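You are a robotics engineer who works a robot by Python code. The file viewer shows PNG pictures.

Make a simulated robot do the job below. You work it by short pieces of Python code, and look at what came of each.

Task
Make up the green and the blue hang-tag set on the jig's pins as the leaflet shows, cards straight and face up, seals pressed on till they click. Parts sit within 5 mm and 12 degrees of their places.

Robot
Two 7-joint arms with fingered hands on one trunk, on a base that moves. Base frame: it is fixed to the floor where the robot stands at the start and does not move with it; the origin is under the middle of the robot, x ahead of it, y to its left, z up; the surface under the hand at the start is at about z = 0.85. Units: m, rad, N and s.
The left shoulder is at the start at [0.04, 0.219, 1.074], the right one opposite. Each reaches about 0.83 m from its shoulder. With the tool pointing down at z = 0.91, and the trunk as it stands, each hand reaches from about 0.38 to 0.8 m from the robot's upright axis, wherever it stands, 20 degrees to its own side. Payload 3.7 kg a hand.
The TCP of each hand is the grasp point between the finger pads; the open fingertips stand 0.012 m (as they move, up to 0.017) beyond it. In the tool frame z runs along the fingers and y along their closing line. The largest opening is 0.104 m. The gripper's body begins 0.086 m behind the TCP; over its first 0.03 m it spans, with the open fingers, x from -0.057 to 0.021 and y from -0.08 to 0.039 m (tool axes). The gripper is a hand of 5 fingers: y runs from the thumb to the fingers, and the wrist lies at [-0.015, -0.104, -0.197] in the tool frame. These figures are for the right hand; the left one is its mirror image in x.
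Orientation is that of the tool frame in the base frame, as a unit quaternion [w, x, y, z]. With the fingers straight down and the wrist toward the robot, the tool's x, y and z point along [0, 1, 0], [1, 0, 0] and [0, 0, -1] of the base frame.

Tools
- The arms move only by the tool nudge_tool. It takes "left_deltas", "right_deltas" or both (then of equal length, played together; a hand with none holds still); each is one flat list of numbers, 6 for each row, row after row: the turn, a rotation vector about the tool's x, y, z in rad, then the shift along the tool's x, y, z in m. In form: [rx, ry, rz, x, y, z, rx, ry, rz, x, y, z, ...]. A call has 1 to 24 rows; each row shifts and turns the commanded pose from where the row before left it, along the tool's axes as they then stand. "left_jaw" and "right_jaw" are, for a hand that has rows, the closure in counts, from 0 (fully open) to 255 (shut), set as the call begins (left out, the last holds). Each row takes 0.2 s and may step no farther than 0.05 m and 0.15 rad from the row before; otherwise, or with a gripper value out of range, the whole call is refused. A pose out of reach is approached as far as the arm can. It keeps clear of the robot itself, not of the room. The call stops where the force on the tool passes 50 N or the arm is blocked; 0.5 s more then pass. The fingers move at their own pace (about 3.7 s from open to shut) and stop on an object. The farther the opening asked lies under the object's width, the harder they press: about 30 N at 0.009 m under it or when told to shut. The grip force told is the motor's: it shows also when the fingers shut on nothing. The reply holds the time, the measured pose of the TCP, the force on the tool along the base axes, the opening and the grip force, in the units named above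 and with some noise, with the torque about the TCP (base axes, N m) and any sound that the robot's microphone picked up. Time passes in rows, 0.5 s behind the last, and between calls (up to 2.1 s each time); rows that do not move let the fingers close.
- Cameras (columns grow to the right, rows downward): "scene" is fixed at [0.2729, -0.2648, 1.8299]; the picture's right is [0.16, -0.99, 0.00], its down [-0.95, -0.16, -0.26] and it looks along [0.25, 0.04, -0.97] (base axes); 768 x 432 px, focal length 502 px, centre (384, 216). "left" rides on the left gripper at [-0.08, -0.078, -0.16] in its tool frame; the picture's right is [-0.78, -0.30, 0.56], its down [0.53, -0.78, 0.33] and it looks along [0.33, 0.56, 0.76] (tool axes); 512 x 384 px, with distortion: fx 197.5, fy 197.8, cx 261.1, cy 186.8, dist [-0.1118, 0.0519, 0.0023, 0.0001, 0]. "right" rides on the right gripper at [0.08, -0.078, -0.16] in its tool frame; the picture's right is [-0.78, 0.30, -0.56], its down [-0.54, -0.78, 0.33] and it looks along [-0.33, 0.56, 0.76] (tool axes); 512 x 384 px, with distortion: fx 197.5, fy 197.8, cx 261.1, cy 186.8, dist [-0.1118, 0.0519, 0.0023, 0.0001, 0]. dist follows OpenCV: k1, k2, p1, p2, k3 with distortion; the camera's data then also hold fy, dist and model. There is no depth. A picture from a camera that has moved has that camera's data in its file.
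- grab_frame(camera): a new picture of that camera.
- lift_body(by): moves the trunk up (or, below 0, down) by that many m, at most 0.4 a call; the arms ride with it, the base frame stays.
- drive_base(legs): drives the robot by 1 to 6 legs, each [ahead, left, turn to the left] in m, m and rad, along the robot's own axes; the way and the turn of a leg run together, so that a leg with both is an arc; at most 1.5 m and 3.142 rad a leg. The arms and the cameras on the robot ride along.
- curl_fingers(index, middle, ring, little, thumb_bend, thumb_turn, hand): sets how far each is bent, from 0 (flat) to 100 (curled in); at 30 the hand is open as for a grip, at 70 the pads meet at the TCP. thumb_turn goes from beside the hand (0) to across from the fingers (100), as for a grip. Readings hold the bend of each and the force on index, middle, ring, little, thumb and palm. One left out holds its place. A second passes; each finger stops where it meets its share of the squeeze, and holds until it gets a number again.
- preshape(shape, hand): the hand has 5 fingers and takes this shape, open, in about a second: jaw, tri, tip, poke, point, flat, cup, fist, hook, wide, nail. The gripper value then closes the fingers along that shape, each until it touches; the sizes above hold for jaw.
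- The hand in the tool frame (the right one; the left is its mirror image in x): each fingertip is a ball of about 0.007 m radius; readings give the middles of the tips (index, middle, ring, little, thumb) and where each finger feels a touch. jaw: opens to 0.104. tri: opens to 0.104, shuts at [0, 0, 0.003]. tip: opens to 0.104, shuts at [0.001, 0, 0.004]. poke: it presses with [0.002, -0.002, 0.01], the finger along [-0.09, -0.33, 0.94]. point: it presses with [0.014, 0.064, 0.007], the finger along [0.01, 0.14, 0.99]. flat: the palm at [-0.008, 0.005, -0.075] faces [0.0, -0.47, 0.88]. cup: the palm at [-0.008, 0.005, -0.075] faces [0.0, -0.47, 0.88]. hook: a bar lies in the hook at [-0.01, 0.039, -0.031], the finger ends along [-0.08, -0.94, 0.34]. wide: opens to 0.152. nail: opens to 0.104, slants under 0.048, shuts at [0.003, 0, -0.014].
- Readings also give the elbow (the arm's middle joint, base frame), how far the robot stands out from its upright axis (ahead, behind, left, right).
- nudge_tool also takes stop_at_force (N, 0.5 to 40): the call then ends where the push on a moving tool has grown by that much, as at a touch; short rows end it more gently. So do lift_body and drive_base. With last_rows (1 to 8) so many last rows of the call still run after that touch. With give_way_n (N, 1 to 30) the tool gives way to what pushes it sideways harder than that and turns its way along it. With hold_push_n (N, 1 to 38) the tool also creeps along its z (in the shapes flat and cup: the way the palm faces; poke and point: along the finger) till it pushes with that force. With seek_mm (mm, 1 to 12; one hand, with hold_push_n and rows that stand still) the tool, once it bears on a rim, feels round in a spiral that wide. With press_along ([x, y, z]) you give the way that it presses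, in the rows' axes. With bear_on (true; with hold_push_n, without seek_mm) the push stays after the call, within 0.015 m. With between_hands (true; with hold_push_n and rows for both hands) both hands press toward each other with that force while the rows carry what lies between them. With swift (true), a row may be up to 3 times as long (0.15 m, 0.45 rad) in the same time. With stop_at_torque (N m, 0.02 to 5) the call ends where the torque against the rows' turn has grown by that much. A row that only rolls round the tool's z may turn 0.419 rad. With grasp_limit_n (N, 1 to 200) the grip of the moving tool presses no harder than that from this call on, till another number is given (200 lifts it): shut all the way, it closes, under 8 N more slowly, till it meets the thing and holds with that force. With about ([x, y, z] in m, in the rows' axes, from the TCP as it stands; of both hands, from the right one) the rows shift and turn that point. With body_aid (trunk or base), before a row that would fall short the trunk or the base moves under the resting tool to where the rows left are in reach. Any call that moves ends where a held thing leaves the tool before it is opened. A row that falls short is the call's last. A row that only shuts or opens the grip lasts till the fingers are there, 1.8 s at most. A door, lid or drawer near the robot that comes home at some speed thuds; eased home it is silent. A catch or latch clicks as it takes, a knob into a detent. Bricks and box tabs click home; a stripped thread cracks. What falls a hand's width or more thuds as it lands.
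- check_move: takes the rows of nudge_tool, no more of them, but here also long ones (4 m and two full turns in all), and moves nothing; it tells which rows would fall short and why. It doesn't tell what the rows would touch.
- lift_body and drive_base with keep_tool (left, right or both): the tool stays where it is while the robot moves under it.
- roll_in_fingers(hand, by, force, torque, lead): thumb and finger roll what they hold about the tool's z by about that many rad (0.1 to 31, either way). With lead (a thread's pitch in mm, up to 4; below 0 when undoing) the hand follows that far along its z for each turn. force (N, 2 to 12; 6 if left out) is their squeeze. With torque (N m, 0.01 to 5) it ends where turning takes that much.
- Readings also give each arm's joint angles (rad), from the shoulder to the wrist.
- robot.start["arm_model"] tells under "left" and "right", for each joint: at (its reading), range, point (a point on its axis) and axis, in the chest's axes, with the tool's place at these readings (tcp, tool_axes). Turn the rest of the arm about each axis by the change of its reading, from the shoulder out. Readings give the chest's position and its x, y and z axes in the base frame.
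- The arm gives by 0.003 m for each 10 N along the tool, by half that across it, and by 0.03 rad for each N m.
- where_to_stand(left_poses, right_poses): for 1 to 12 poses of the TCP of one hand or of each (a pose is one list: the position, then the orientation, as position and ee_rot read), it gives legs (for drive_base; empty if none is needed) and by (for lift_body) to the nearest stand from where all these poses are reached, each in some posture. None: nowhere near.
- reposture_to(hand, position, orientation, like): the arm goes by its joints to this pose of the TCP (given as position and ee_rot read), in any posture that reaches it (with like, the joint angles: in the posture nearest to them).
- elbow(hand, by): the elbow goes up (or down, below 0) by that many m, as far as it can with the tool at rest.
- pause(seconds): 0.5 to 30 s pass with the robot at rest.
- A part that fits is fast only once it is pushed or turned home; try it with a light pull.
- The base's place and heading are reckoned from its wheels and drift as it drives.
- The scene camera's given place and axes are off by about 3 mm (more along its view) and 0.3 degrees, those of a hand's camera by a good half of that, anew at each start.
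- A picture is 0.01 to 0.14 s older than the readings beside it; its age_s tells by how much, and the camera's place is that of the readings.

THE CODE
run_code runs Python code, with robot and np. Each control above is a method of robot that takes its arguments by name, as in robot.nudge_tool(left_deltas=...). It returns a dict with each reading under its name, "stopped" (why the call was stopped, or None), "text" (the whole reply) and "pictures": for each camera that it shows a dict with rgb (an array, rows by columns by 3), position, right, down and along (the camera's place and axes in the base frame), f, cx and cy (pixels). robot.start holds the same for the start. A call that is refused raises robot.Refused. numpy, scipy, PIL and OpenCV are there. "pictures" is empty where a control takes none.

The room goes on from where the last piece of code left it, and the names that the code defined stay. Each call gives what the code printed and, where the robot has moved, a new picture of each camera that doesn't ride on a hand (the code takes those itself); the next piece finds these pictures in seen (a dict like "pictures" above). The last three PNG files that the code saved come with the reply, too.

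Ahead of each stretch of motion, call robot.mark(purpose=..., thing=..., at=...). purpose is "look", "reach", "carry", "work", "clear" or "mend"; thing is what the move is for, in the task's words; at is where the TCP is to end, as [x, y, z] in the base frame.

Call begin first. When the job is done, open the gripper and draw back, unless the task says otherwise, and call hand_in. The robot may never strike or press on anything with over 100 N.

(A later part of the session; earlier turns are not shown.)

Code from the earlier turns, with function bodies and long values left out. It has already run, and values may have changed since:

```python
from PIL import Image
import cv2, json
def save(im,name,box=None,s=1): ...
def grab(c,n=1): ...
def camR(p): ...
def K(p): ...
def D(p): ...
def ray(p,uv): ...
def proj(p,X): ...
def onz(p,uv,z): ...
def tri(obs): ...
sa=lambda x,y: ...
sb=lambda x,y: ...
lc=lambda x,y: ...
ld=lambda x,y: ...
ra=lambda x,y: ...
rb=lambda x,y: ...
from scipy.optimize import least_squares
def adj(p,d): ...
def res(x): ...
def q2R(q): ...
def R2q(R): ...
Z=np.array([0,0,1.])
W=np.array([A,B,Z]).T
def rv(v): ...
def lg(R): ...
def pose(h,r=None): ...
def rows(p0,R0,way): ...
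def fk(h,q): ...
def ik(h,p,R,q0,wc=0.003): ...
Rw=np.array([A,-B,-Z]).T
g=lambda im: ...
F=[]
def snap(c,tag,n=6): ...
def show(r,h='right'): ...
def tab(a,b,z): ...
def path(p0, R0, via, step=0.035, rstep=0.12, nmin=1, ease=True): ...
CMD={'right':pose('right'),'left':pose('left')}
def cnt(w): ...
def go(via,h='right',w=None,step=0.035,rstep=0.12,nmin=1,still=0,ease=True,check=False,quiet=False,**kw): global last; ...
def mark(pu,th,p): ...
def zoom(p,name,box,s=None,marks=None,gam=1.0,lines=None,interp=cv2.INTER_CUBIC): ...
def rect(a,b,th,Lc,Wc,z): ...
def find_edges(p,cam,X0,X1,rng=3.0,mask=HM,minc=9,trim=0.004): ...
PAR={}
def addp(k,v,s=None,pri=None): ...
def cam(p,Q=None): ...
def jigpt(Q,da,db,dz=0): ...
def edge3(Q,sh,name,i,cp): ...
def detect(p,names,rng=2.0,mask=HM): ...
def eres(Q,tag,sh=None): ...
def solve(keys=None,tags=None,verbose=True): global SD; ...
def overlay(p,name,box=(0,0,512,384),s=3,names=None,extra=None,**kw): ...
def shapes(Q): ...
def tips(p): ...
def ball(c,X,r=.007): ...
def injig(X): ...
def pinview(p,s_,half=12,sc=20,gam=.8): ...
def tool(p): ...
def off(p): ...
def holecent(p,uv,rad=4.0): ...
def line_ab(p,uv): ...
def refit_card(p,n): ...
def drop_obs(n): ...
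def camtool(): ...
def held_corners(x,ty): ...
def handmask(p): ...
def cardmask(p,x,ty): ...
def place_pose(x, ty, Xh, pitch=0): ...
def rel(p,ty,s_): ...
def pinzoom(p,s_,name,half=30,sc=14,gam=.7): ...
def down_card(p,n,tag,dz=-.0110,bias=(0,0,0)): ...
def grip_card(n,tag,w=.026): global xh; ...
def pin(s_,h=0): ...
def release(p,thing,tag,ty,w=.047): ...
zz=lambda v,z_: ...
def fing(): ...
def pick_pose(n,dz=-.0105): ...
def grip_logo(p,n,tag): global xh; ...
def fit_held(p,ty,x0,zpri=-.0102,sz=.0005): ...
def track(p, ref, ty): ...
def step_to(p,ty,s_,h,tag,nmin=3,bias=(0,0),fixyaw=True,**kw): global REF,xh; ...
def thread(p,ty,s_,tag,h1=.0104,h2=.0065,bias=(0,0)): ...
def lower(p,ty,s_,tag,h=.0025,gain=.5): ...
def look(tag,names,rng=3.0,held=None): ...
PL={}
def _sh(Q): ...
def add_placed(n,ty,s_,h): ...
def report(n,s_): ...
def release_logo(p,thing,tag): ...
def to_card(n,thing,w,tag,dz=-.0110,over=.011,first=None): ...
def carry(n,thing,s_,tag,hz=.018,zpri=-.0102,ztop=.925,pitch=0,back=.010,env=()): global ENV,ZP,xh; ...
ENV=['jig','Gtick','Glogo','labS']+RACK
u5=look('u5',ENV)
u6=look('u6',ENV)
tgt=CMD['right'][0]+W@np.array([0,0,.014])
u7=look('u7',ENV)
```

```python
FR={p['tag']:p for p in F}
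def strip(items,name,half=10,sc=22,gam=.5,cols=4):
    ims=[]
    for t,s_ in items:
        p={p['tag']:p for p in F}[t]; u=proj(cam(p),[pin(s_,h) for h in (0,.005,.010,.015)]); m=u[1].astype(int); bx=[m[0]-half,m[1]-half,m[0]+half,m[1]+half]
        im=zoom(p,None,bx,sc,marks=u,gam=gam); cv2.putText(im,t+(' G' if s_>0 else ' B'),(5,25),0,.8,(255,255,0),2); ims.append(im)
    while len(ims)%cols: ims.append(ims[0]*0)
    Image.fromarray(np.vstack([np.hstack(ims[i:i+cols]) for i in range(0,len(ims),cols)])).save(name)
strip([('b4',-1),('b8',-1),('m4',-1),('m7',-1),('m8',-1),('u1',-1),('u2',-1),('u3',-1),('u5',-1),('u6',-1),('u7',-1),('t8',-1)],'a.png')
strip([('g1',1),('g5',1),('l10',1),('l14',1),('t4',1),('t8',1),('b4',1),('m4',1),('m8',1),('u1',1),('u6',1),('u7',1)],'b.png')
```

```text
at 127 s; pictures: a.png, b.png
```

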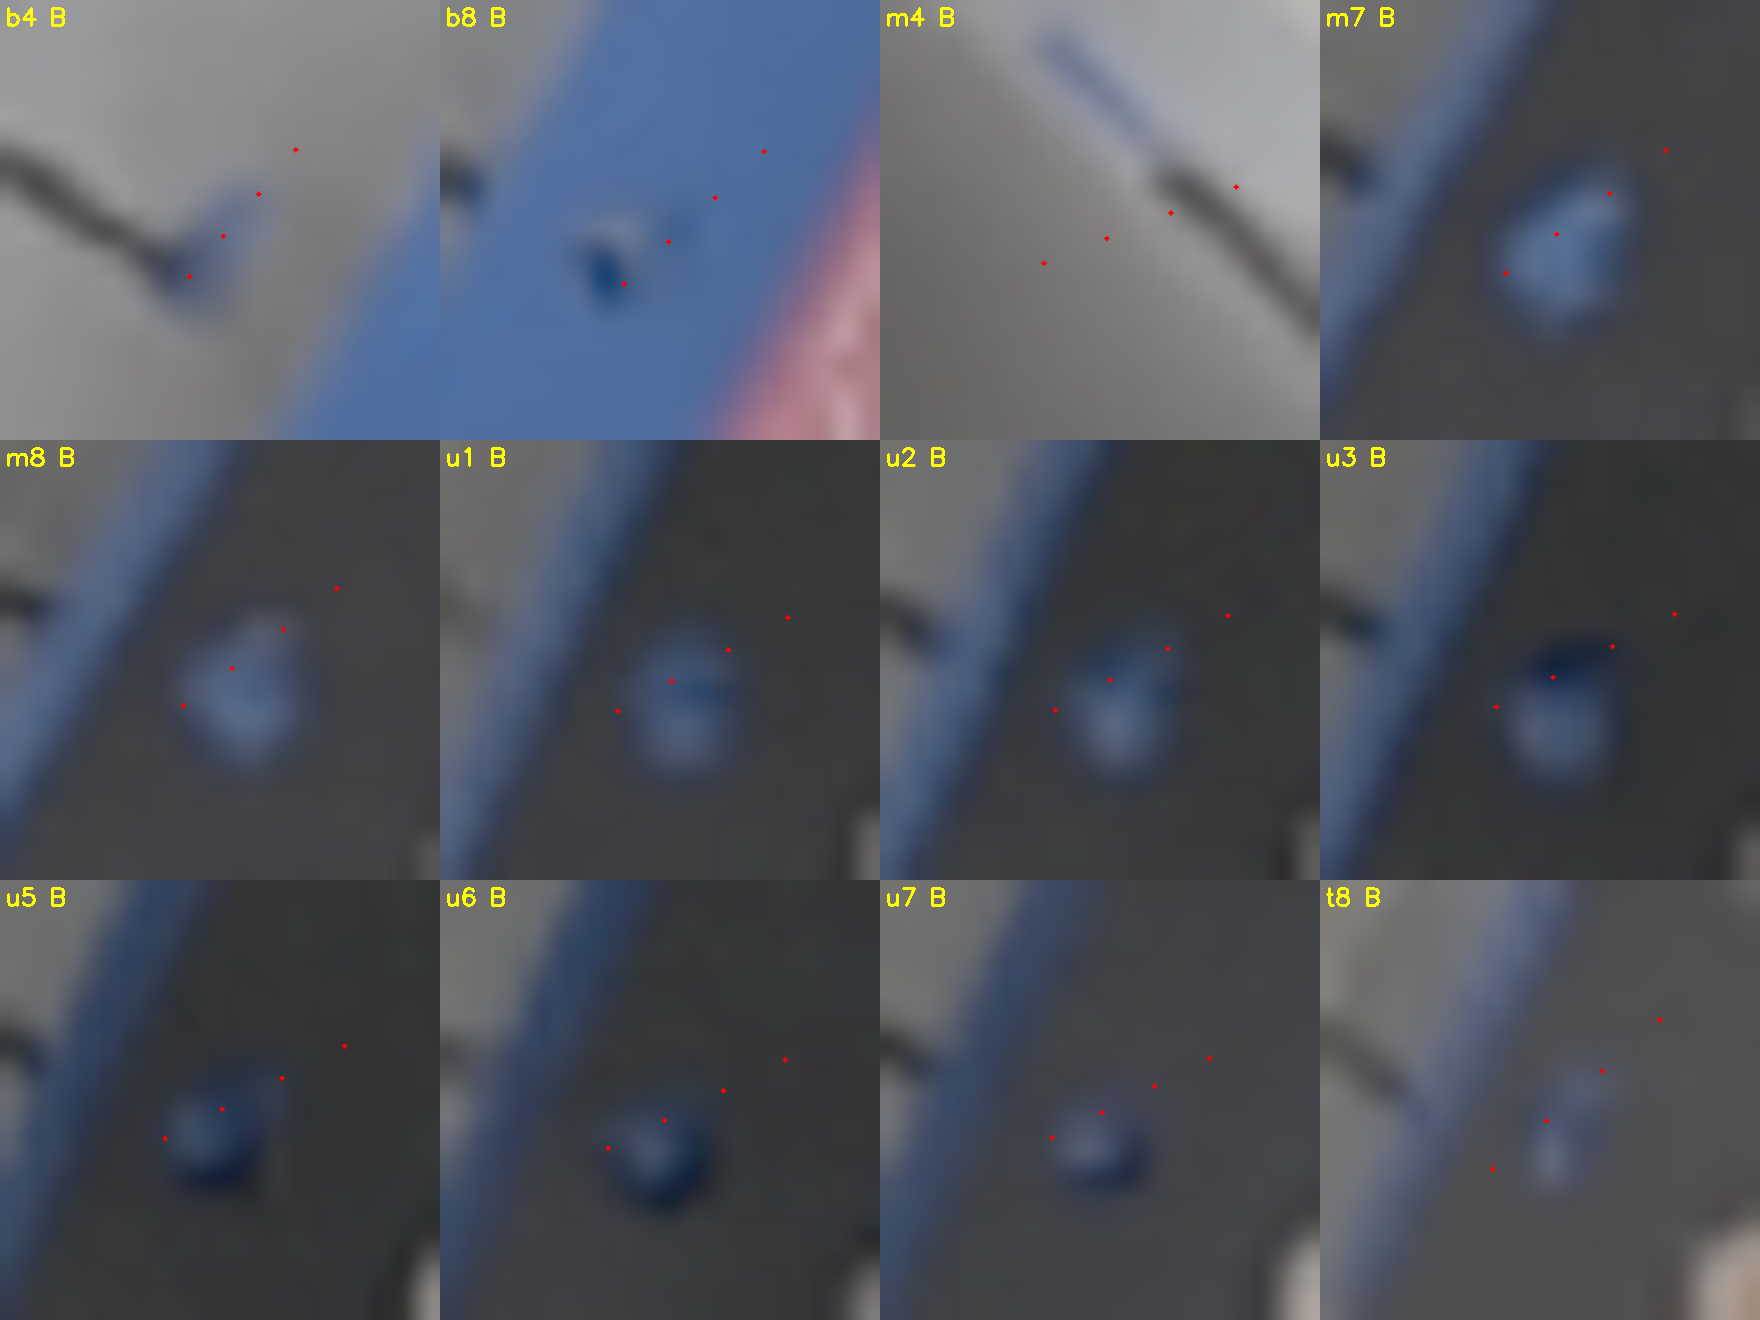

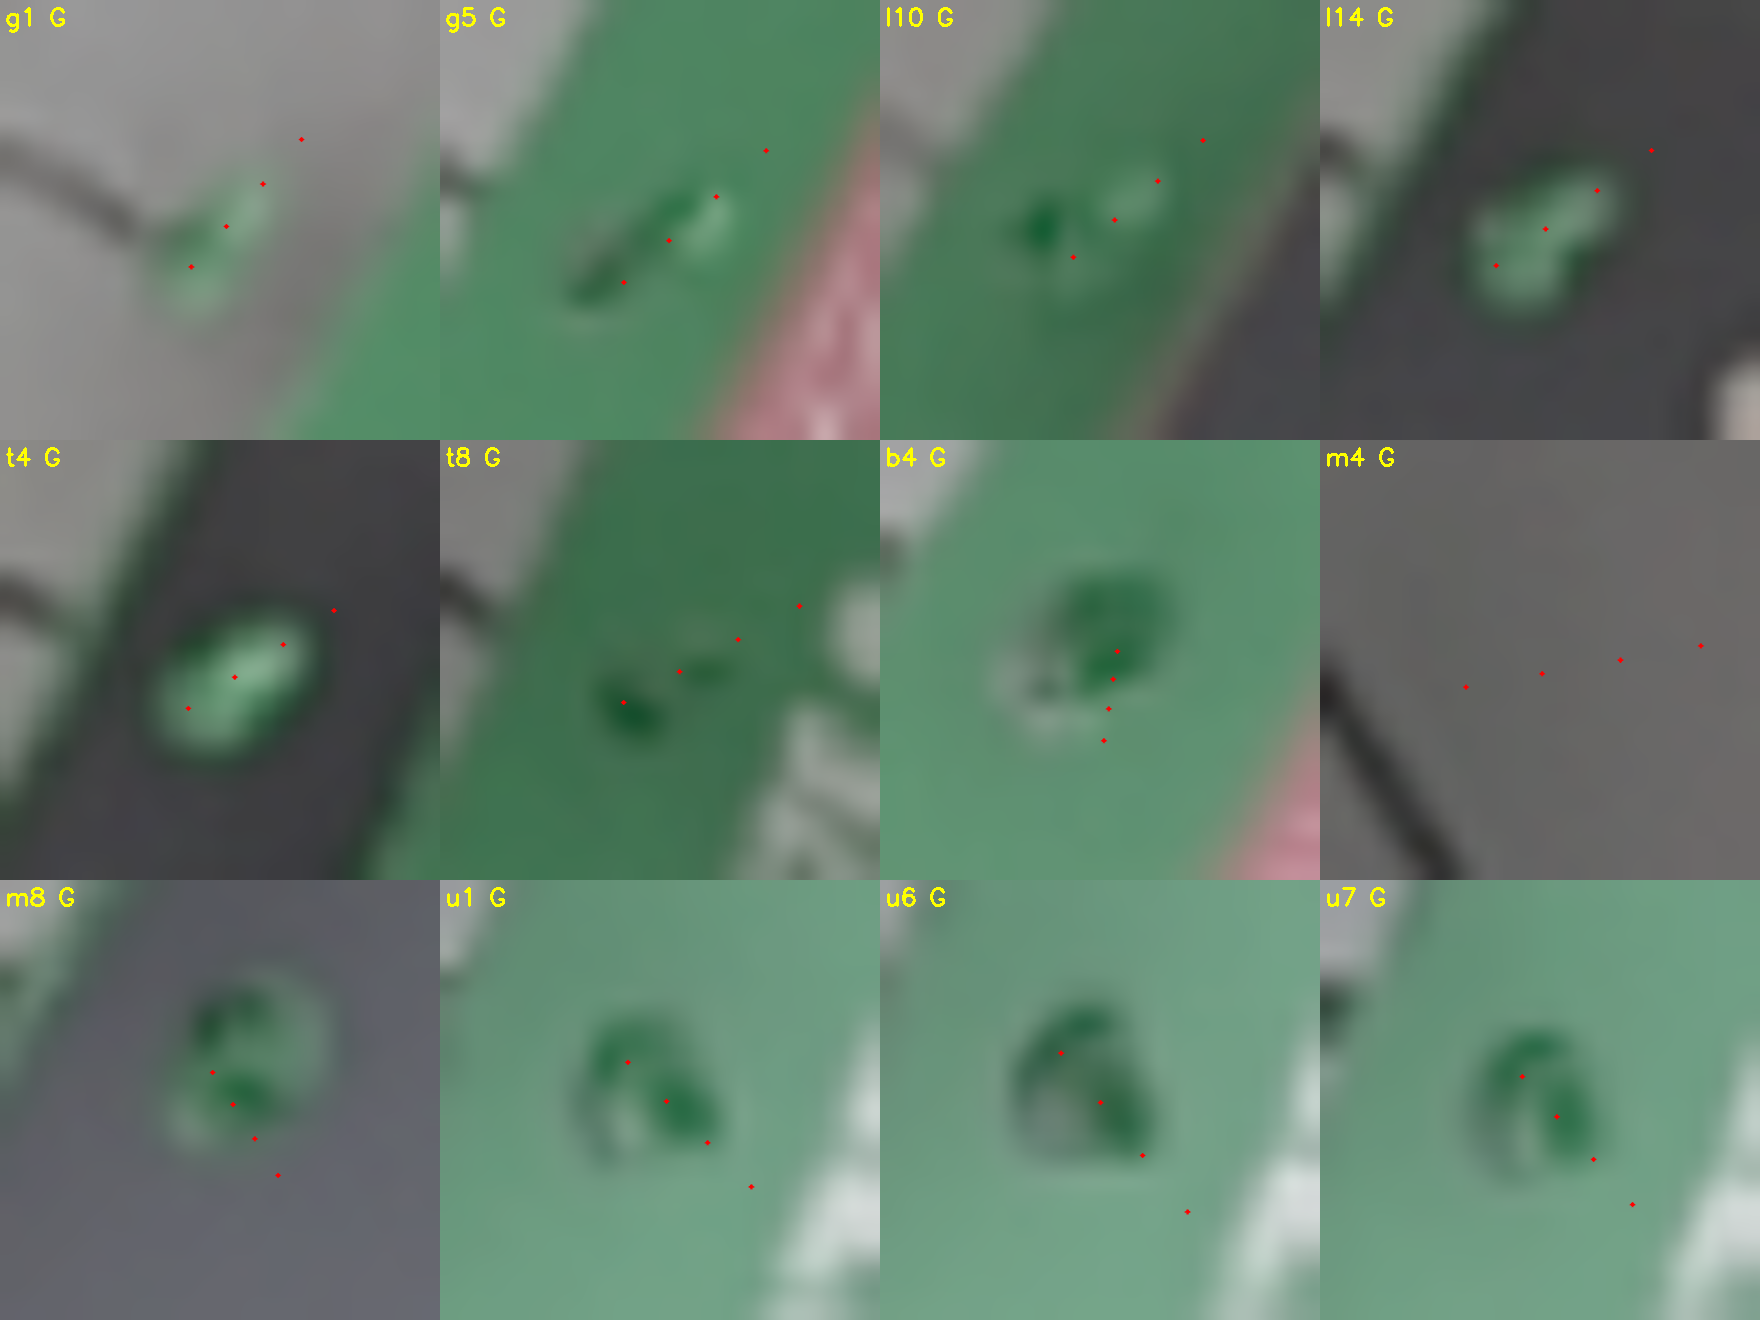

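```python
g=grab('right',30); u7b=dict(u7); u7b['rgb']=g['rgb']; print(g.keys())
def chroma(p,s_,half=9,sc=22,gain=5):
    u=proj(cam(p),[pin(s_,h) for h in (0,.005,.010,.015)]); m=u[1].astype(int); bx=[m[0]-half,m[1]-half,m[0]+half,m[1]+half]
    x=p['rgb'].astype(float); ch=(x[...,2]-x[...,0]) if s_<0 else (x[...,1]-(x[...,0]+x[...,2])/2)
    y=x@[.299,.587,.114]; y0=np.median(y[bx[1]:bx[3],bx[0]:bx[2]])
    q=dict(p); q['rgb']=np.repeat(np.clip(40+ch*gain,0,255)[...,None],3,2).astype(np.uint8)
    r=dict(p); r['rgb']=np.repeat(np.clip(128+(y-y0)*gain*1.5,0,255)[...,None],3,2).astype(np.uint8)
    return np.vstack([zoom(q,None,bx,sc,marks=u),zoom(r,None,bx,sc,marks=u),zoom(p,None,bx,sc,marks=u,gam=.45)])
FR={p['tag']:p for p in F}
Image.fromarray(np.hstack([chroma(p,-1) for p in (FR['m7'],FR['u2'],FR['u5'],FR['u6'],u7b)])).save('a.png')
L=grab('left',12); S=grab('scene',12); Image.fromarray(L['rgb']).save('b.png')
```

```text
dict_keys(['position', 'right', 'down', 'along', 'f', 'cx', 'cy', 'fy', 'dist', 'model', 'age_s', 'rgb', 'r'])
at 127 s; pictures: a.png, b.png
```

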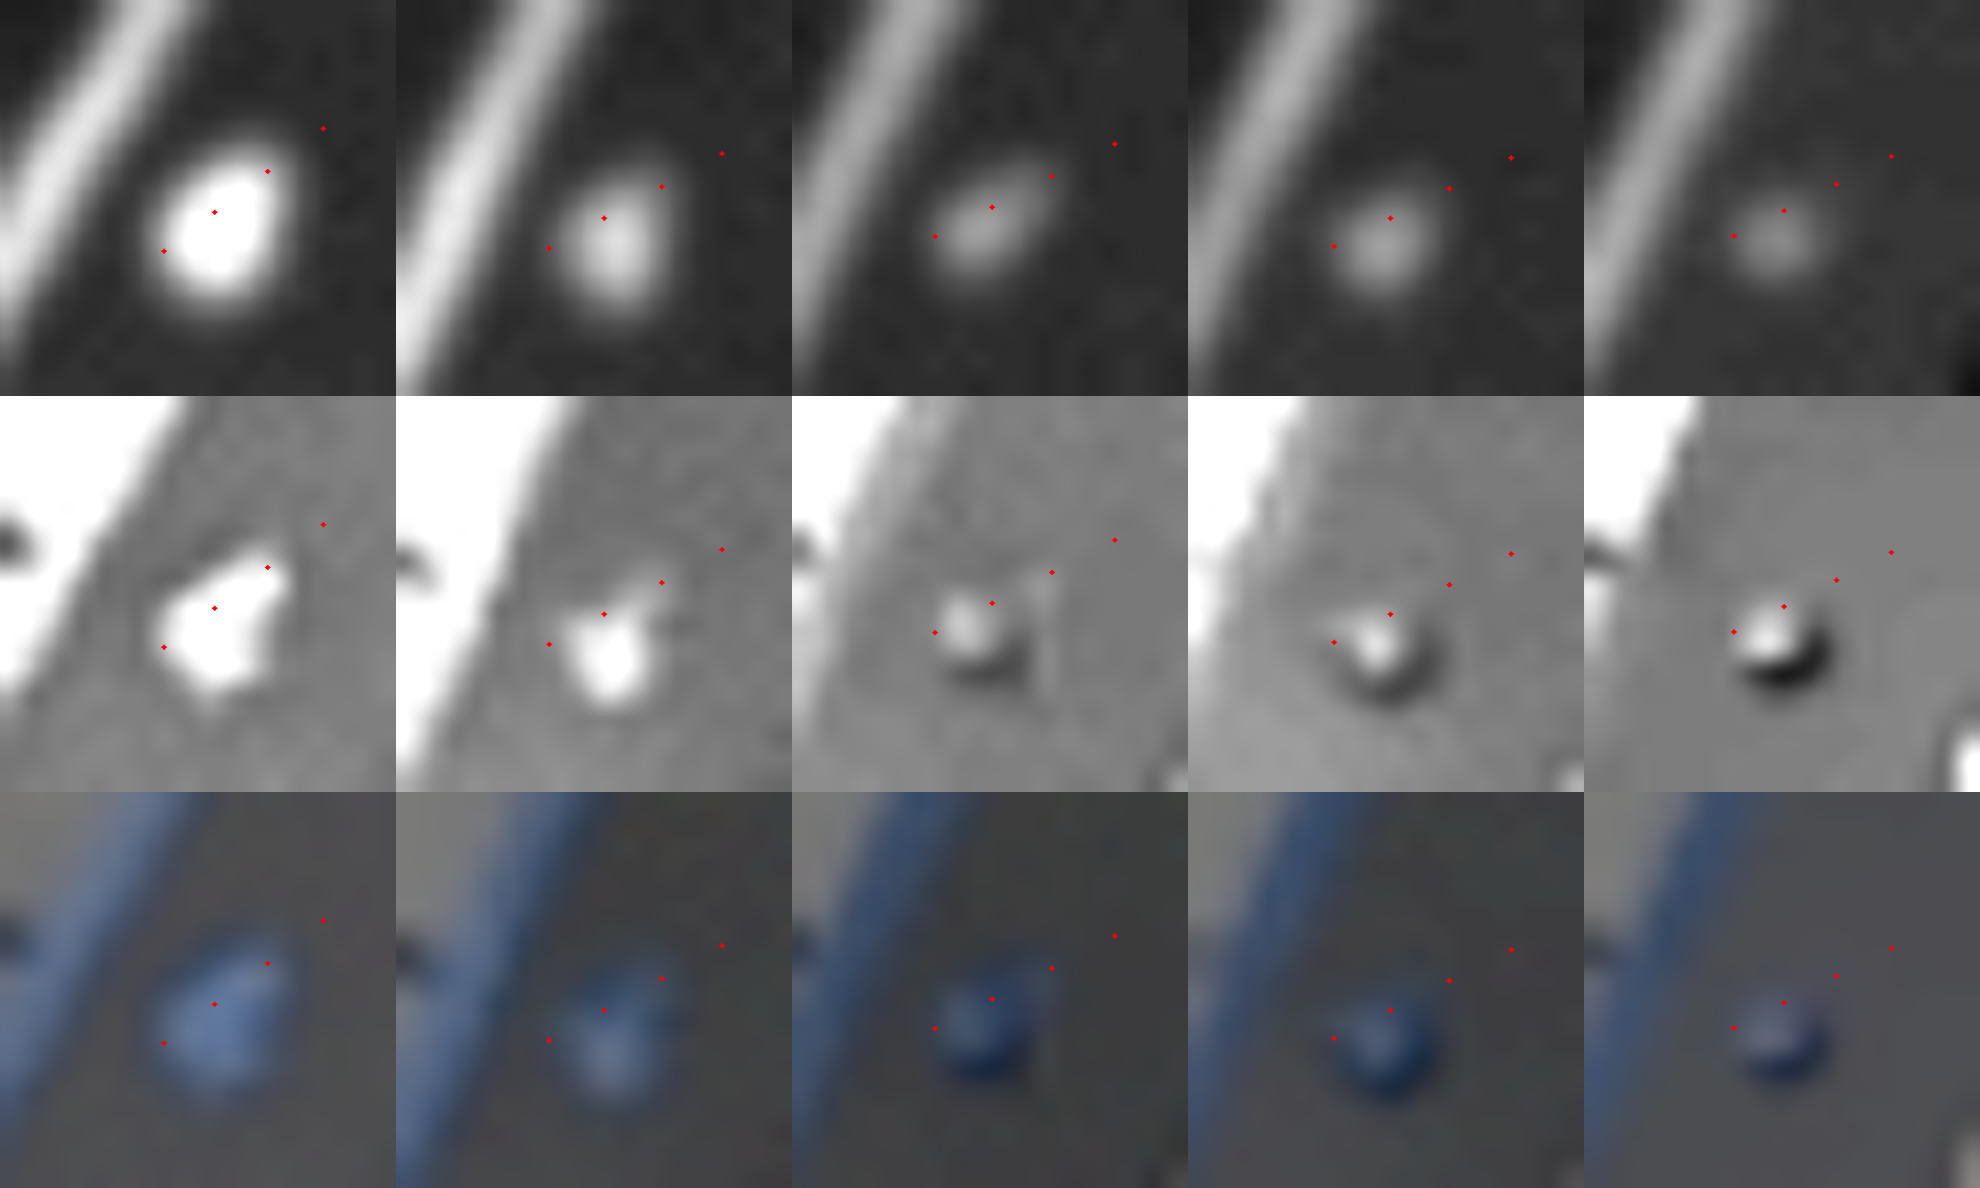

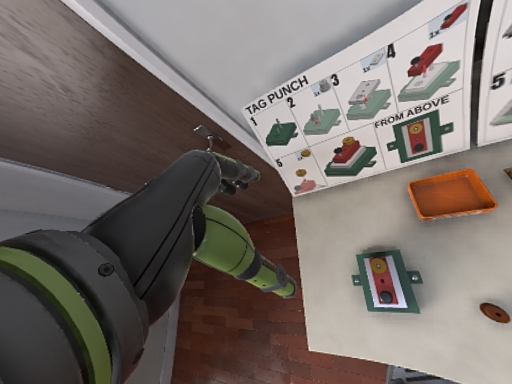

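```python
print({k:PAR[k] for k in ('dim0','dim1','dim2','Glogo','Gtick','Blogo','jig','tickB')},PL)
from scipy.ndimage import map_coordinates, gaussian_filter
def cardpts(x,P):  # x: hole offset from pin (a,b,h), rotvec (table axes); P: Nx2 card coords from hole
    Rj=rv(PAR['jig'][2]*Z)
    return lambda s_: pin(s_)+(W@Rj@(x[:3]+(np.c_[P,np.zeros(len(P))]@rv(x[3:6]).T)).T).T
def rect(p,s_,x,res=.0004):
    aa,bb=np.meshgrid(np.arange(.012,-.106,-res),np.arange(.034,-.034,-res),indexing='ij'); P=np.c_[aa.ravel(),bb.ravel()]
    u=proj(cam(p),cardpts(np.array(x,float),P)(s_))-.5
    im=cv2.remap(p['rgb'],u[:,0].reshape(aa.shape).astype('f4'),u[:,1].reshape(aa.shape).astype('f4'),cv2.INTER_CUBIC)
    return (255*(im/255.)**.6).astype('u1')
x2=[0,0,.0022,0,0,0]
im=np.vstack([np.hstack([rect(FR[t],1,x2) for t in ('l14','m5','m6','m7','m8','t4')]),np.hstack([rect(FR[t],-1,x2) for t in ('m8','t8','u1','u5','u6','u7')])])
Image.fromarray(cv2.resize(im,None,fx=1.9,fy=1.9,interpolation=cv2.INTER_CUBIC)).save('a.png')
```

```text
{'dim0': array([0.1239, 0.0374]), 'dim1': array([0.1078, 0.054 ]), 'dim2': array([0.0621, 0.0383]), 'Glogo': array([ 0.489 ,  0.0035, -0.0115]), 'Gtick': array([0.5126, 0.0035, 0.0113]), 'Blogo': array([ 0.4887, -0.0924, -0.0027]), 'jig': array([ 0.471 , -0.0442, -0.0027,  0.156 ,  0.2   ]), 'tickB': array([ 0.6749, -0.0119, -0.002 ])} {'Glogo': (1, 0.001), 'Blogo': (1, 0.002), 'Gtick': (2, 0.0016)}
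at 127 s; pictures: a.png
```

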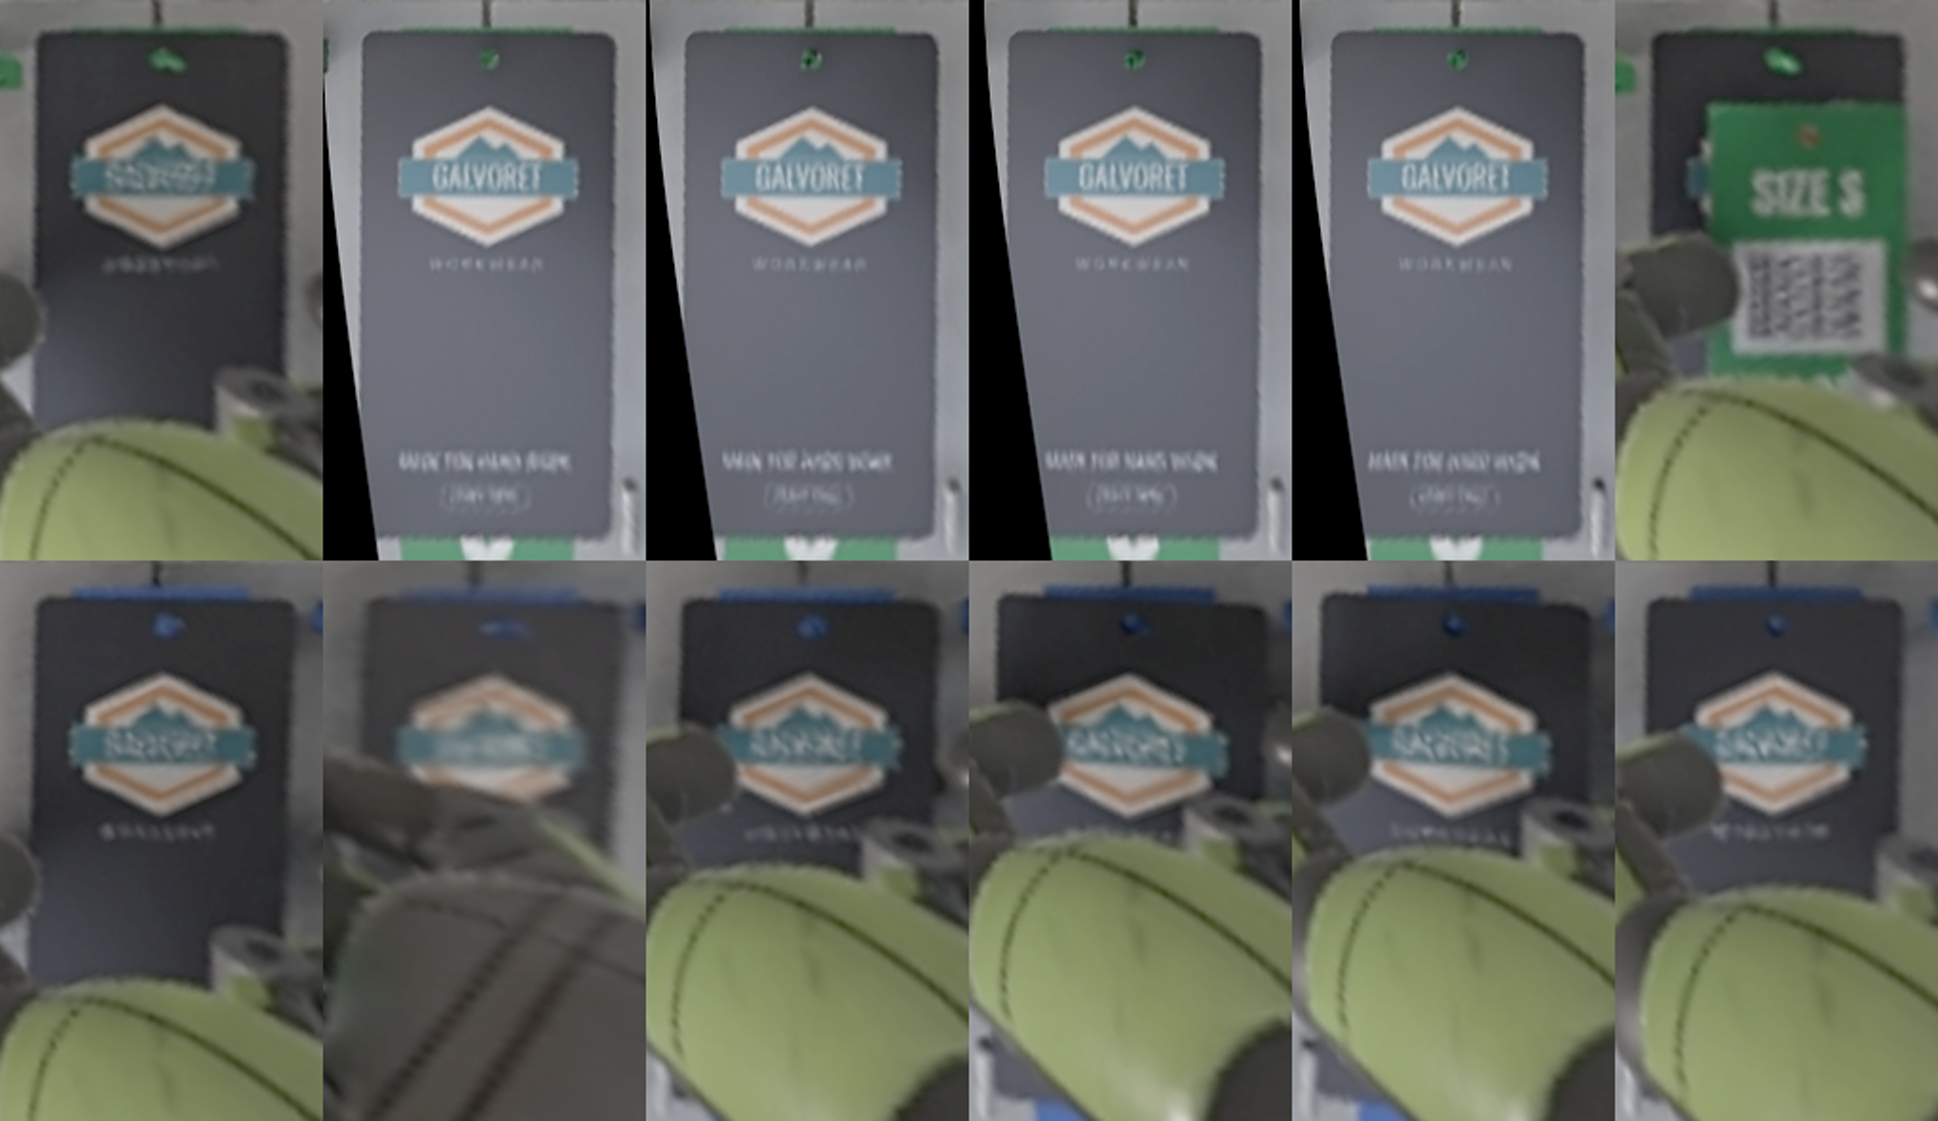

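```python
def samp(p,s_,x,P,blur=0):
    u=proj(cam(p),cardpts(np.array(x,float),P)(s_))-.5
    y=(p['rgb'].astype(float)@[.299,.587,.114])
    if blur: y=gaussian_filter(y,blur)
    return map_coordinates(y,[u[:,1],u[:,0]],order=3)
def edge_at(p,s_,x,axis,pos,along,rng=.004):
    t=np.arange(-rng,rng,.0001)+pos; out=[]
    P=np.array([[(q,v) if axis==1 else (v,q) for v in t] for q in along]); Y=samp(p,s_,x,P.reshape(-1,2)).reshape(len(along),-1)
    y=gaussian_filter(Y.mean(0),4); d=np.abs(np.gradient(y)); i=d.argmax(); m=(np.abs(t-t[i])<.0012); w=np.clip(d[m]-.4*d[i],0,None)
    return (t[m]*w).sum()/w.sum()*1e3
for t,s_ in (('l14',1),('t4',1),('m8',1),('m8',-1),('u1',-1),('u2',-1),('u5',-1),('u6',-1),('u7',-1)):
    al=np.arange(-.012,.001,.0003); l=edge_at(FR[t],s_,x2,1,.027,al); r=edge_at(FR[t],s_,x2,1,-.027,np.arange(-.008,.001,.0003))
    print(t,s_,'left %.2f right %.2f width %.2f mid %.2f'%(l,r,l-r,(l+r)/2),'far edge',[round(edge_at(FR[t],s_,x2,0,.005,np.arange(b0,b0+.003,.0002),.003),2) for b0 in (.021,-.024)])
# logo photometric fit
aa,bb=np.meshgrid(np.arange(-.008,-.046,-.0004),np.arange(.021,-.021,-.0004),indexing='ij'); P=np.c_[aa.ravel(),bb.ravel()]
T=np.mean([samp(FR[t],1,x2,P,.9) for t in ('m6','m7','m8')],0)
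for t,s_ in (('l14',1),('m8',-1),('u1',-1),('u6',-1),('u7',-1)):
    m=~((P[:,1]>.009)&(P[:,0]<-.019)) 
    if t in('u6','u1'): m&=P[:,0]>-.041
    def f(z):
        y=samp(FR[t],s_,[z[0],z[1],z[2],0,0,z[3]],P[m],.5); M=np.c_[T[m],T[m]*P[m,0],T[m]*P[m,1],T[m]**2,np.ones(m.sum()),P[m]]
        return y-M@np.linalg.lstsq(M,y,rcond=None)[0]
    s=least_squares(f,[0,0,.003,0],x_scale=[.001,.001,.001,.01],diff_step=None); print(t,s_,s.x*1e3,np.std(s.fun))
```

```text
l14 1 left 26.80 right -26.73 width 53.54 mid 0.03 far edge [np.float64(5.7), np.float64(5.41)]
t4 1 left 26.62 right -26.93 width 53.56 mid -0.15 far edge [np.float64(5.58), np.float64(5.21)]
m8 1 left 26.05 right -27.47 width 53.52 mid -0.71 far edge [np.float64(5.64), np.float64(5.38)]
m8 -1 left 26.96 right -28.14 width 55.10 mid -0.59 far edge [np.float64(4.69), np.float64(4.08)]
u1 -1 left 26.99 right -27.69 width 54.67 mid -0.35 far edge [np.float64(4.31), np.float64(3.91)]
u2 -1 left 27.02 right -27.77 width 54.79 mid -0.38 far edge [np.float64(4.35), np.float64(3.58)]
u5 -1 left 28.49 right -28.74 width 57.23 mid -0.12 far edge [np.float64(5.22), np.float64(3.29)]
u6 -1 left 28.41 right -28.65 width 57.06 mid -0.12 far edge [np.float64(5.44), np.float64(3.26)]
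u7 -1 left 27.83 right -26.71 width 54.55 mid 0.56 far edge [np.float64(4.48), np.float64(4.15)]
l14 1 [ 0.4455  1.2304  3.2806 -0.2385] 3.6197461722201827
m8 -1 [-0.5549  1.6518  4.754  -8.2736] 3.486214552604541
u1 -1 [ -1.0491   1.1913   3.5841 -10.7079] 4.167375503803852
u6 -1 [  0.7377   1.6736   6.9016 -65.6292] 8.264468575933003
u7 -1 [-0.9176  1.9985  3.3061  3.4413] 4.292306790401171
at 127 s; pictures: none, as the robot has not moved
```

```python
for t in ('m5','m6','m7','m8','u1','u2','u3','u4','u6','u7'):
    p=FR[t]; l=p['last']; print(t,l['t'],np.round(W.T@(tool(p)[0]-pin(-1))*1e3,1),'rot',lg(Rw.T@tool(p)[1]),'w',l['right_width'],'F',np.round(W.T@np.array(l['right_ft_force']),1),l['right_finger forces'],l.get('right_touch'))
def rect2(p,s_,x,a0,a1,b0,b1,res=.0001,gam=.6):
    aa,bb=np.meshgrid(np.arange(a0,a1,-res),np.arange(b0,b1,-res),indexing='ij'); P=np.c_[aa.ravel(),bb.ravel()]
    u=proj(cam(p),cardpts(np.array(x,float),P)(s_))-.5
    im=cv2.remap(p['rgb'],u[:,0].reshape(aa.shape).astype('f4'),u[:,1].reshape(aa.shape).astype('f4'),cv2.INTER_CUBIC)
    im=(255*(im/255.)**gam).astype('u1'); cv2.putText(im,p['tag'],(5,20),0,.7,(255,255,0),2); return im
x0=[0,0,0,0,0,0]
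Image.fromarray(np.vstack([np.hstack([rect2(FR[t],-1,x0,-.082,-.122,.040,.012) for t in ('b8','u1','u2','u3','u5','u6','u7')]),np.hstack([rect2(FR[t],-1,x0,.016,-.012,.014,-.014,gam=.5) for t in ('b4','b8','m5','m6','m8','u3','u7')]),np.hstack([rect2(FR[t],1,x0,.016,-.012,.014,-.014,gam=.5) for t in ('g1','g5','b4','l14','m8','t4','u7')])])).save('a.png')
```

```text
m5 102.1 [-59.3  -0.    9.6] rot [-0.0003 -0.0243 -0.0096] w 0.0438 F [ 0.9 -0.2 -0.5] [10.4, 0.0, 0.0, 0.0, 9.6, 0.0] [[-0.0006, 0.0266, -0.0083], None, None, None, [0.0042, -0.0272, -0.0079]]
m6 103.2 [-50.6   0.8   2.5] rot [-0.0005 -0.0241 -0.0185] w 0.0438 F [-0.3 -0.1  0.6] [10.3, 0.1, 0.1, 0.0, 9.7, 0.0] [[-0.0008, 0.0269, -0.0076], None, None, None, [0.0044, -0.0273, -0.0083]]
m7 104.5 [-50.8   0.8  -5.3] rot [ 0.0002 -0.0259 -0.0186] w 0.0438 F [ 0.1 -0.6  0.4] [10.4, 0.1, 0.1, 0.0, 9.6, 0.1] [[-0.001, 0.027, -0.0083], None, None, None, [0.0042, -0.027, -0.0079]]
m8 105.6 [-50.2   1.   -1.2] rot [ 0.0018 -0.0243 -0.0187] w 0.055 F [-0.2 -0.3 -0.5] [0.1, 0.1, 0.0, 0.0, 0.0, 0.0] None
u1 121.0 [-26.7  -0.7  -0.9] rot [-0.0003  0.0001  0.0057] w 0.0427 F [-0.9 -0.5  0.7] [0.0, 0.0, 0.0, 0.2, 0.1, 0.1] None
u2 122.1 [-26.7  -1.2  -3.2] rot [0.0005 0.0017 0.006 ] w 0.0427 F [ 0.4  0.4 -0.3] [0.0, 0.1, 0.0, 0.0, 0.0, 0.1] None
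u3 123.4 [-24.9  -2.8  -5.3] rot [0.0003 0.0016 0.0057] w 0.0418 F [-0.  -1.3  0.9] [0.3, 0.0, 0.0, 0.1, 0.5, 0.1] [[0.0012, 0.0223, -0.0096], None, None, None, [-0.0011, -0.0222, -0.0073]]
u4 124.3 [-24.7  -3.7  -6.7] rot [0.0021 0.0031 0.0055] w 0.0414 F [-0.6  0.5  3.5] [0.8, 0.0, 0.0, 0.1, 3.2, 0.0] [[0.0012, 0.0219, -0.0125], None, None, None, [-0.0026, -0.0229, -0.007]]
u6 125.6 [-24.9  -6.   -5.3] rot [0.0025 0.002  0.0047] w 0.0482 F [-0.4  0.9  2.3] [0.1, 0.0, 0.0, 0.0, 1.8, 0.1] [None, None, None, None, [-0.0037, -0.0288, -0.0046]]
u7 127.1 [-24.6  -5.    8.7] rot [-0.0009  0.0011  0.0056] w 0.048 F [ 0.1 -0.5 -0.8] [0.0, 0.1, 0.0, 0.1, 0.0, 0.0] None
at 127 s; pictures: a.png
```

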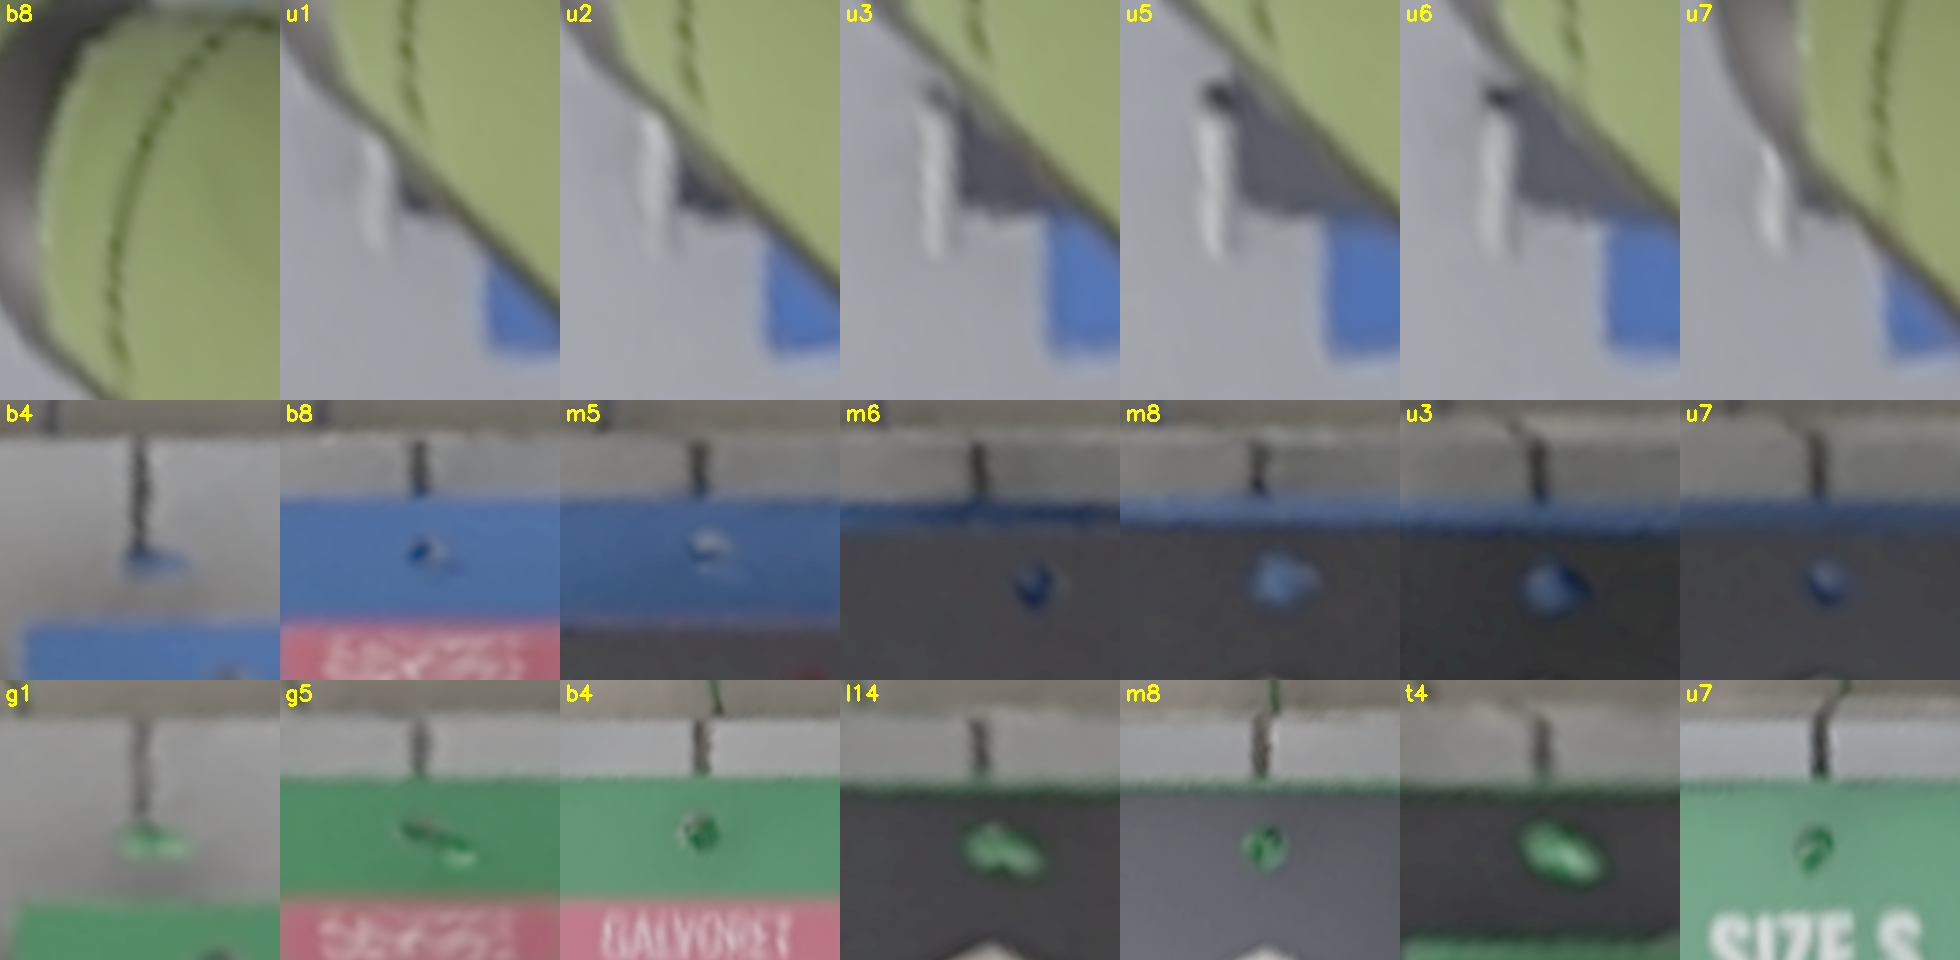

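```python
for t in ['n64','n61','n57','n54','n51','n46']+['l%d'%i for i in range(1,15)]+['m%d'%i for i in range(1,9)]:
    p=FR[t]; l=p['last']; tt=W.T@tool(p)[0]; ft=l['right_fingertips']; tc=l.get('right_touch')
    print(t,l['t'],'z-zc %.1f z-zj %.1f'%((tt[2]-PAR['zc'][0])*1e3,(tt[2]-PAR['zj'][0])*1e3),'w',l['right_width'],ft[0],ft[4],l['right_finger forces'][0],l['right_finger forces'][4],tc and (tc[0],tc[4]))
```

```text
n64 27.9 z-zc 22.4 z-zj 7.3 w 0.0638 [0.0, 0.0386, -0.0018] [-0.0027, -0.039, -0.0022] 0.0 0.0 None
n61 71.5 z-zc 20.9 z-zj 5.7 w 0.0612 [-0.0004, 0.0382, -0.0044] [-0.0005, -0.0386, -0.005] 0.0 0.0 None
n57 70.2 z-zc 58.4 z-zj 43.2 w 0.0568 [0.0003, 0.0349, -0.0071] [0.0001, -0.037, -0.0082] 0.0 0.1 None
n54 29.1 z-zc 22.4 z-zj 7.3 w 0.0541 [0.0011, 0.026, -0.0107] [-0.0004, -0.027, -0.0091] 0.0 0.1 None
n51 68.7 z-zc 69.5 z-zj 54.4 w 0.0509 [0.0002, 0.0332, -0.0123] [0.0003, -0.0329, -0.0116] 0.0 0.0 None
n46 29.9 z-zc 22.4 z-zj 7.3 w 0.0443 [0.0018, 0.0302, -0.0138] [0.0012, -0.0314, -0.0137] 0.0 0.0 None
l1 73.2 z-zc 4.0 z-zj -11.1 w 0.0539 [-0.0007, 0.0337, -0.0094] [0.0, -0.0354, -0.0102] 0.0 0.1 None
l2 74.5 z-zc -9.4 z-zj -24.5 w 0.0539 [-0.0007, 0.0337, -0.0094] [0.0, -0.0354, -0.0102] 0.0 0.0 None
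l3 75.8 z-zc -8.6 z-zj -23.7 w 0.0514 [0.0008, 0.0305, -0.0137] [0.0001, -0.0315, -0.0106] 2.8 1.2 ([0.0014, 0.0272, -0.0074], [-0.0006, -0.0274, -0.0069])
l4 77.7 z-zc 0.1 z-zj -15.1 w 0.042 [0.0008, 0.0276, -0.0141] [0.002, -0.0277, -0.0147] 0.0 0.1 None
l5 78.7 z-zc 1.2 z-zj -13.9 w 0.0532 [-0.0002, 0.0332, -0.0099] [-0.0001, -0.0334, -0.0105] 0.0 0.0 None
l6 79.9 z-zc -11.5 z-zj -26.6 w 0.0532 [0.0, 0.0345, -0.0106] [-0.0001, -0.0334, -0.0105] 0.1 0.2 None
l7 81.0 z-zc -11.0 z-zj -26.1 w 0.0501 [0.0011, 0.0305, -0.0117] [-0.0005, -0.0332, -0.0127] 2.4 2.6 ([0.0003, 0.0271, -0.0089], [-0.0002, -0.0257, -0.0098])
l8 82.9 z-zc 0.1 z-zj -15.0 w 0.0499 [0.0011, 0.0299, -0.0126] [-0.0003, -0.0309, -0.013] 1.5 1.3 ([-0.0004, 0.0278, -0.0066], [0.0027, -0.0274, -0.0058])
l9 84.0 z-zc 3.5 z-zj -11.6 w 0.0456 [0.0017, 0.0308, -0.0134] [0.0009, -0.0298, -0.0132] 8.9 8.4 ([-0.0009, 0.0273, -0.0083], [0.0035, -0.0268, -0.0084])
l10 87.5 z-zc 24.7 z-zj 9.6 w 0.0446 [0.0011, 0.03, -0.0135] [0.001, -0.0311, -0.014] 9.3 8.2 ([-0.0008, 0.0274, -0.0079], [0.0045, -0.0276, -0.0076])
l11 88.7 z-zc 18.0 z-zj 2.9 w 0.0446 [0.0011, 0.03, -0.0135] [0.001, -0.0311, -0.014] 9.2 8.4 ([-0.0009, 0.0276, -0.0081], [0.004, -0.0263, -0.0073])
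l12 89.8 z-zc 11.9 z-zj -3.2 w 0.0446 [0.0011, 0.03, -0.0135] [0.001, -0.0311, -0.014] 9.3 8.3 ([-0.0001, 0.0274, -0.0079], [0.0039, -0.027, -0.007])
l13 90.5 z-zc 9.7 z-zj -5.4 w 0.0446 [0.0011, 0.03, -0.0135] [0.001, -0.0311, -0.014] 9.3 8.3 ([-0.0017, 0.0277, -0.0079], [0.0034, -0.0274, -0.0077])
l14 92.1 z-zc 13.9 z-zj -1.3 w 0.0551 [0.0, 0.0347, -0.0091] [0.0002, -0.0345, -0.01] 1.9 0.1 ([0.0027, 0.0333, 0.0001], None)
m1 94.7 z-zc 2.8 z-zj -12.4 w 0.0533 [0.0006, 0.0332, -0.0105] [-0.0002, -0.0342, -0.0106] 0.0 0.1 None
m2 95.8 z-zc -10.6 z-zj -25.7 w 0.0533 [0.0006, 0.0332, -0.0105] [0.0, -0.0347, -0.0115] 0.2 0.2 (None, [0.0, -0.0271, -0.0095])
m3 97.0 z-zc -10.2 z-zj -25.3 w 0.0504 [0.0007, 0.0309, -0.0121] [-0.0001, -0.0316, -0.0131] 3.0 2.7 ([0.0007, 0.0271, -0.0081], [0.0003, -0.0264, -0.0085])
m4 98.6 z-zc -1.5 z-zj -16.6 w 0.0438 [0.0021, 0.031, -0.0136] [0.0009, -0.0301, -0.0137] 9.7 8.9 ([-0.0017, 0.0272, -0.008], [0.0028, -0.0265, -0.0077])
m5 102.1 z-zc 24.7 z-zj 9.6 w 0.0438 [0.0021, 0.031, -0.0136] [0.0009, -0.0301, -0.0137] 10.4 9.6 ([-0.0006, 0.0266, -0.0083], [0.0042, -0.0272, -0.0079])
m6 103.2 z-zc 17.6 z-zj 2.5 w 0.0438 [0.0021, 0.031, -0.0136] [0.0009, -0.0301, -0.0137] 10.3 9.7 ([-0.0008, 0.0269, -0.0076], [0.0044, -0.0273, -0.0083])
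m7 104.5 z-zc 9.9 z-zj -5.3 w 0.0438 [0.0021, 0.031, -0.0136] [0.0009, -0.0301, -0.0137] 10.4 9.6 ([-0.001, 0.027, -0.0083], [0.0042, -0.027, -0.0079])
m8 105.6 z-zc 14.0 z-zj -1.2 w 0.055 [-0.0002, 0.0346, -0.0092] [-0.0001, -0.0363, -0.0093] 0.1 0.0 None
at 127 s; pictures: none, as the robot has not moved
```

```python
print(FR['m5']['held'],FR['l10']['held'])
o=off(u7); print(W.T@o)
tgt=pin(-1)+W@np.array([-.022,-.0008,-.0018]); mark('mend','blue set logo card',tgt)
go([(tgt-W@np.array([.0005,.0013,.0005]),Rw)],w=.052,step=.003,nmin=4,stop_at_force=2.5); fing()
u8=look('u8',ENV); print(W.T@(tool(u8)[0]-pin(-1)))
def cardmeas(p,s_=-1):
    l=edge_at(p,s_,x2,1,.027,np.arange(-.008,.001,.0003)); r=edge_at(p,s_,x2,1,-.027,np.arange(-.005,.002,.0003))
    fe=[edge_at(p,s_,x2,0,.005,np.arange(b0,b0+.003,.0002),.003) for b0 in (.021,-.024)]
    print(p['tag'],'left %.2f right %.2f width %.2f mid %.2f far %.2f %.2f'%(l,r,l-r,(l+r)/2,*fe))
cardmeas(u7);cardmeas(u8)
Image.fromarray(np.hstack([zoom(x,None,(190,160,340,340),6,gam=.7) for x in (u7,u8)])).save('a.png')
```

```text
[ 0.0017  0.0001 -0.0096  0.0028  0.0344  0.0209] [ 0.0018 -0.0005 -0.0096  0.008   0.0425  0.0145]
[0.0004 0.0019 0.0004]
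t 128.8 stop None | tab [ 0.5138 -0.0938  0.8799] rot [-0.0023 -0.0017  0.006 ] F [0.7, 0.1, -0.4] M [0.0, 0.02, -0.01] w 0.0514 g 0.0 [0.1, 0.0, 0.1, 0.0, 0.0, 0.1]
   > right joints allow a turn about the tool's z of: [0.873, -1.745]
   err(meas-cmd) [-0.0005  0.0007  0.0004] [-0.0023 -0.0017  0.006 ]
   w 0.0514 [ 0.0005  0.0319 -0.0111] [ 0.0002 -0.0338 -0.0122] dist 0.0657 [57.0, 93.0, 95.0, 96.0, 38.0, 100.0]
Traceback (most recent call last):
  File "code61", line 6, in look
    detect(p,names,r_,M); solve(['f_'+tag],[tag],verbose=False)
    ~~~~~~^^^^^^^^^^^^^^
  File "code15", line 42, in detect
    c=cam(p); sh=shapes(PAR); o=[]
                 ~~~~~~^^^^^
  File "code15", line 97, in shapes
    _c[0]=Q;_c[1]=_sh(Q);return _c[1]
                  ~~~^^^
  File "code64", line 4, in _sh
    o={c:rect(*Q[c],*Q['dim%d'%TY[c]],Q['zc'][0]) for c in CN}
         ~~~~^^^^^^^^^^^^^^^^^^^^^^^^^^^^^^^^^^^^
TypeError: rect() takes from 3 to 4 positional arguments but 6 were given
at 129 s; pictures: scene
```

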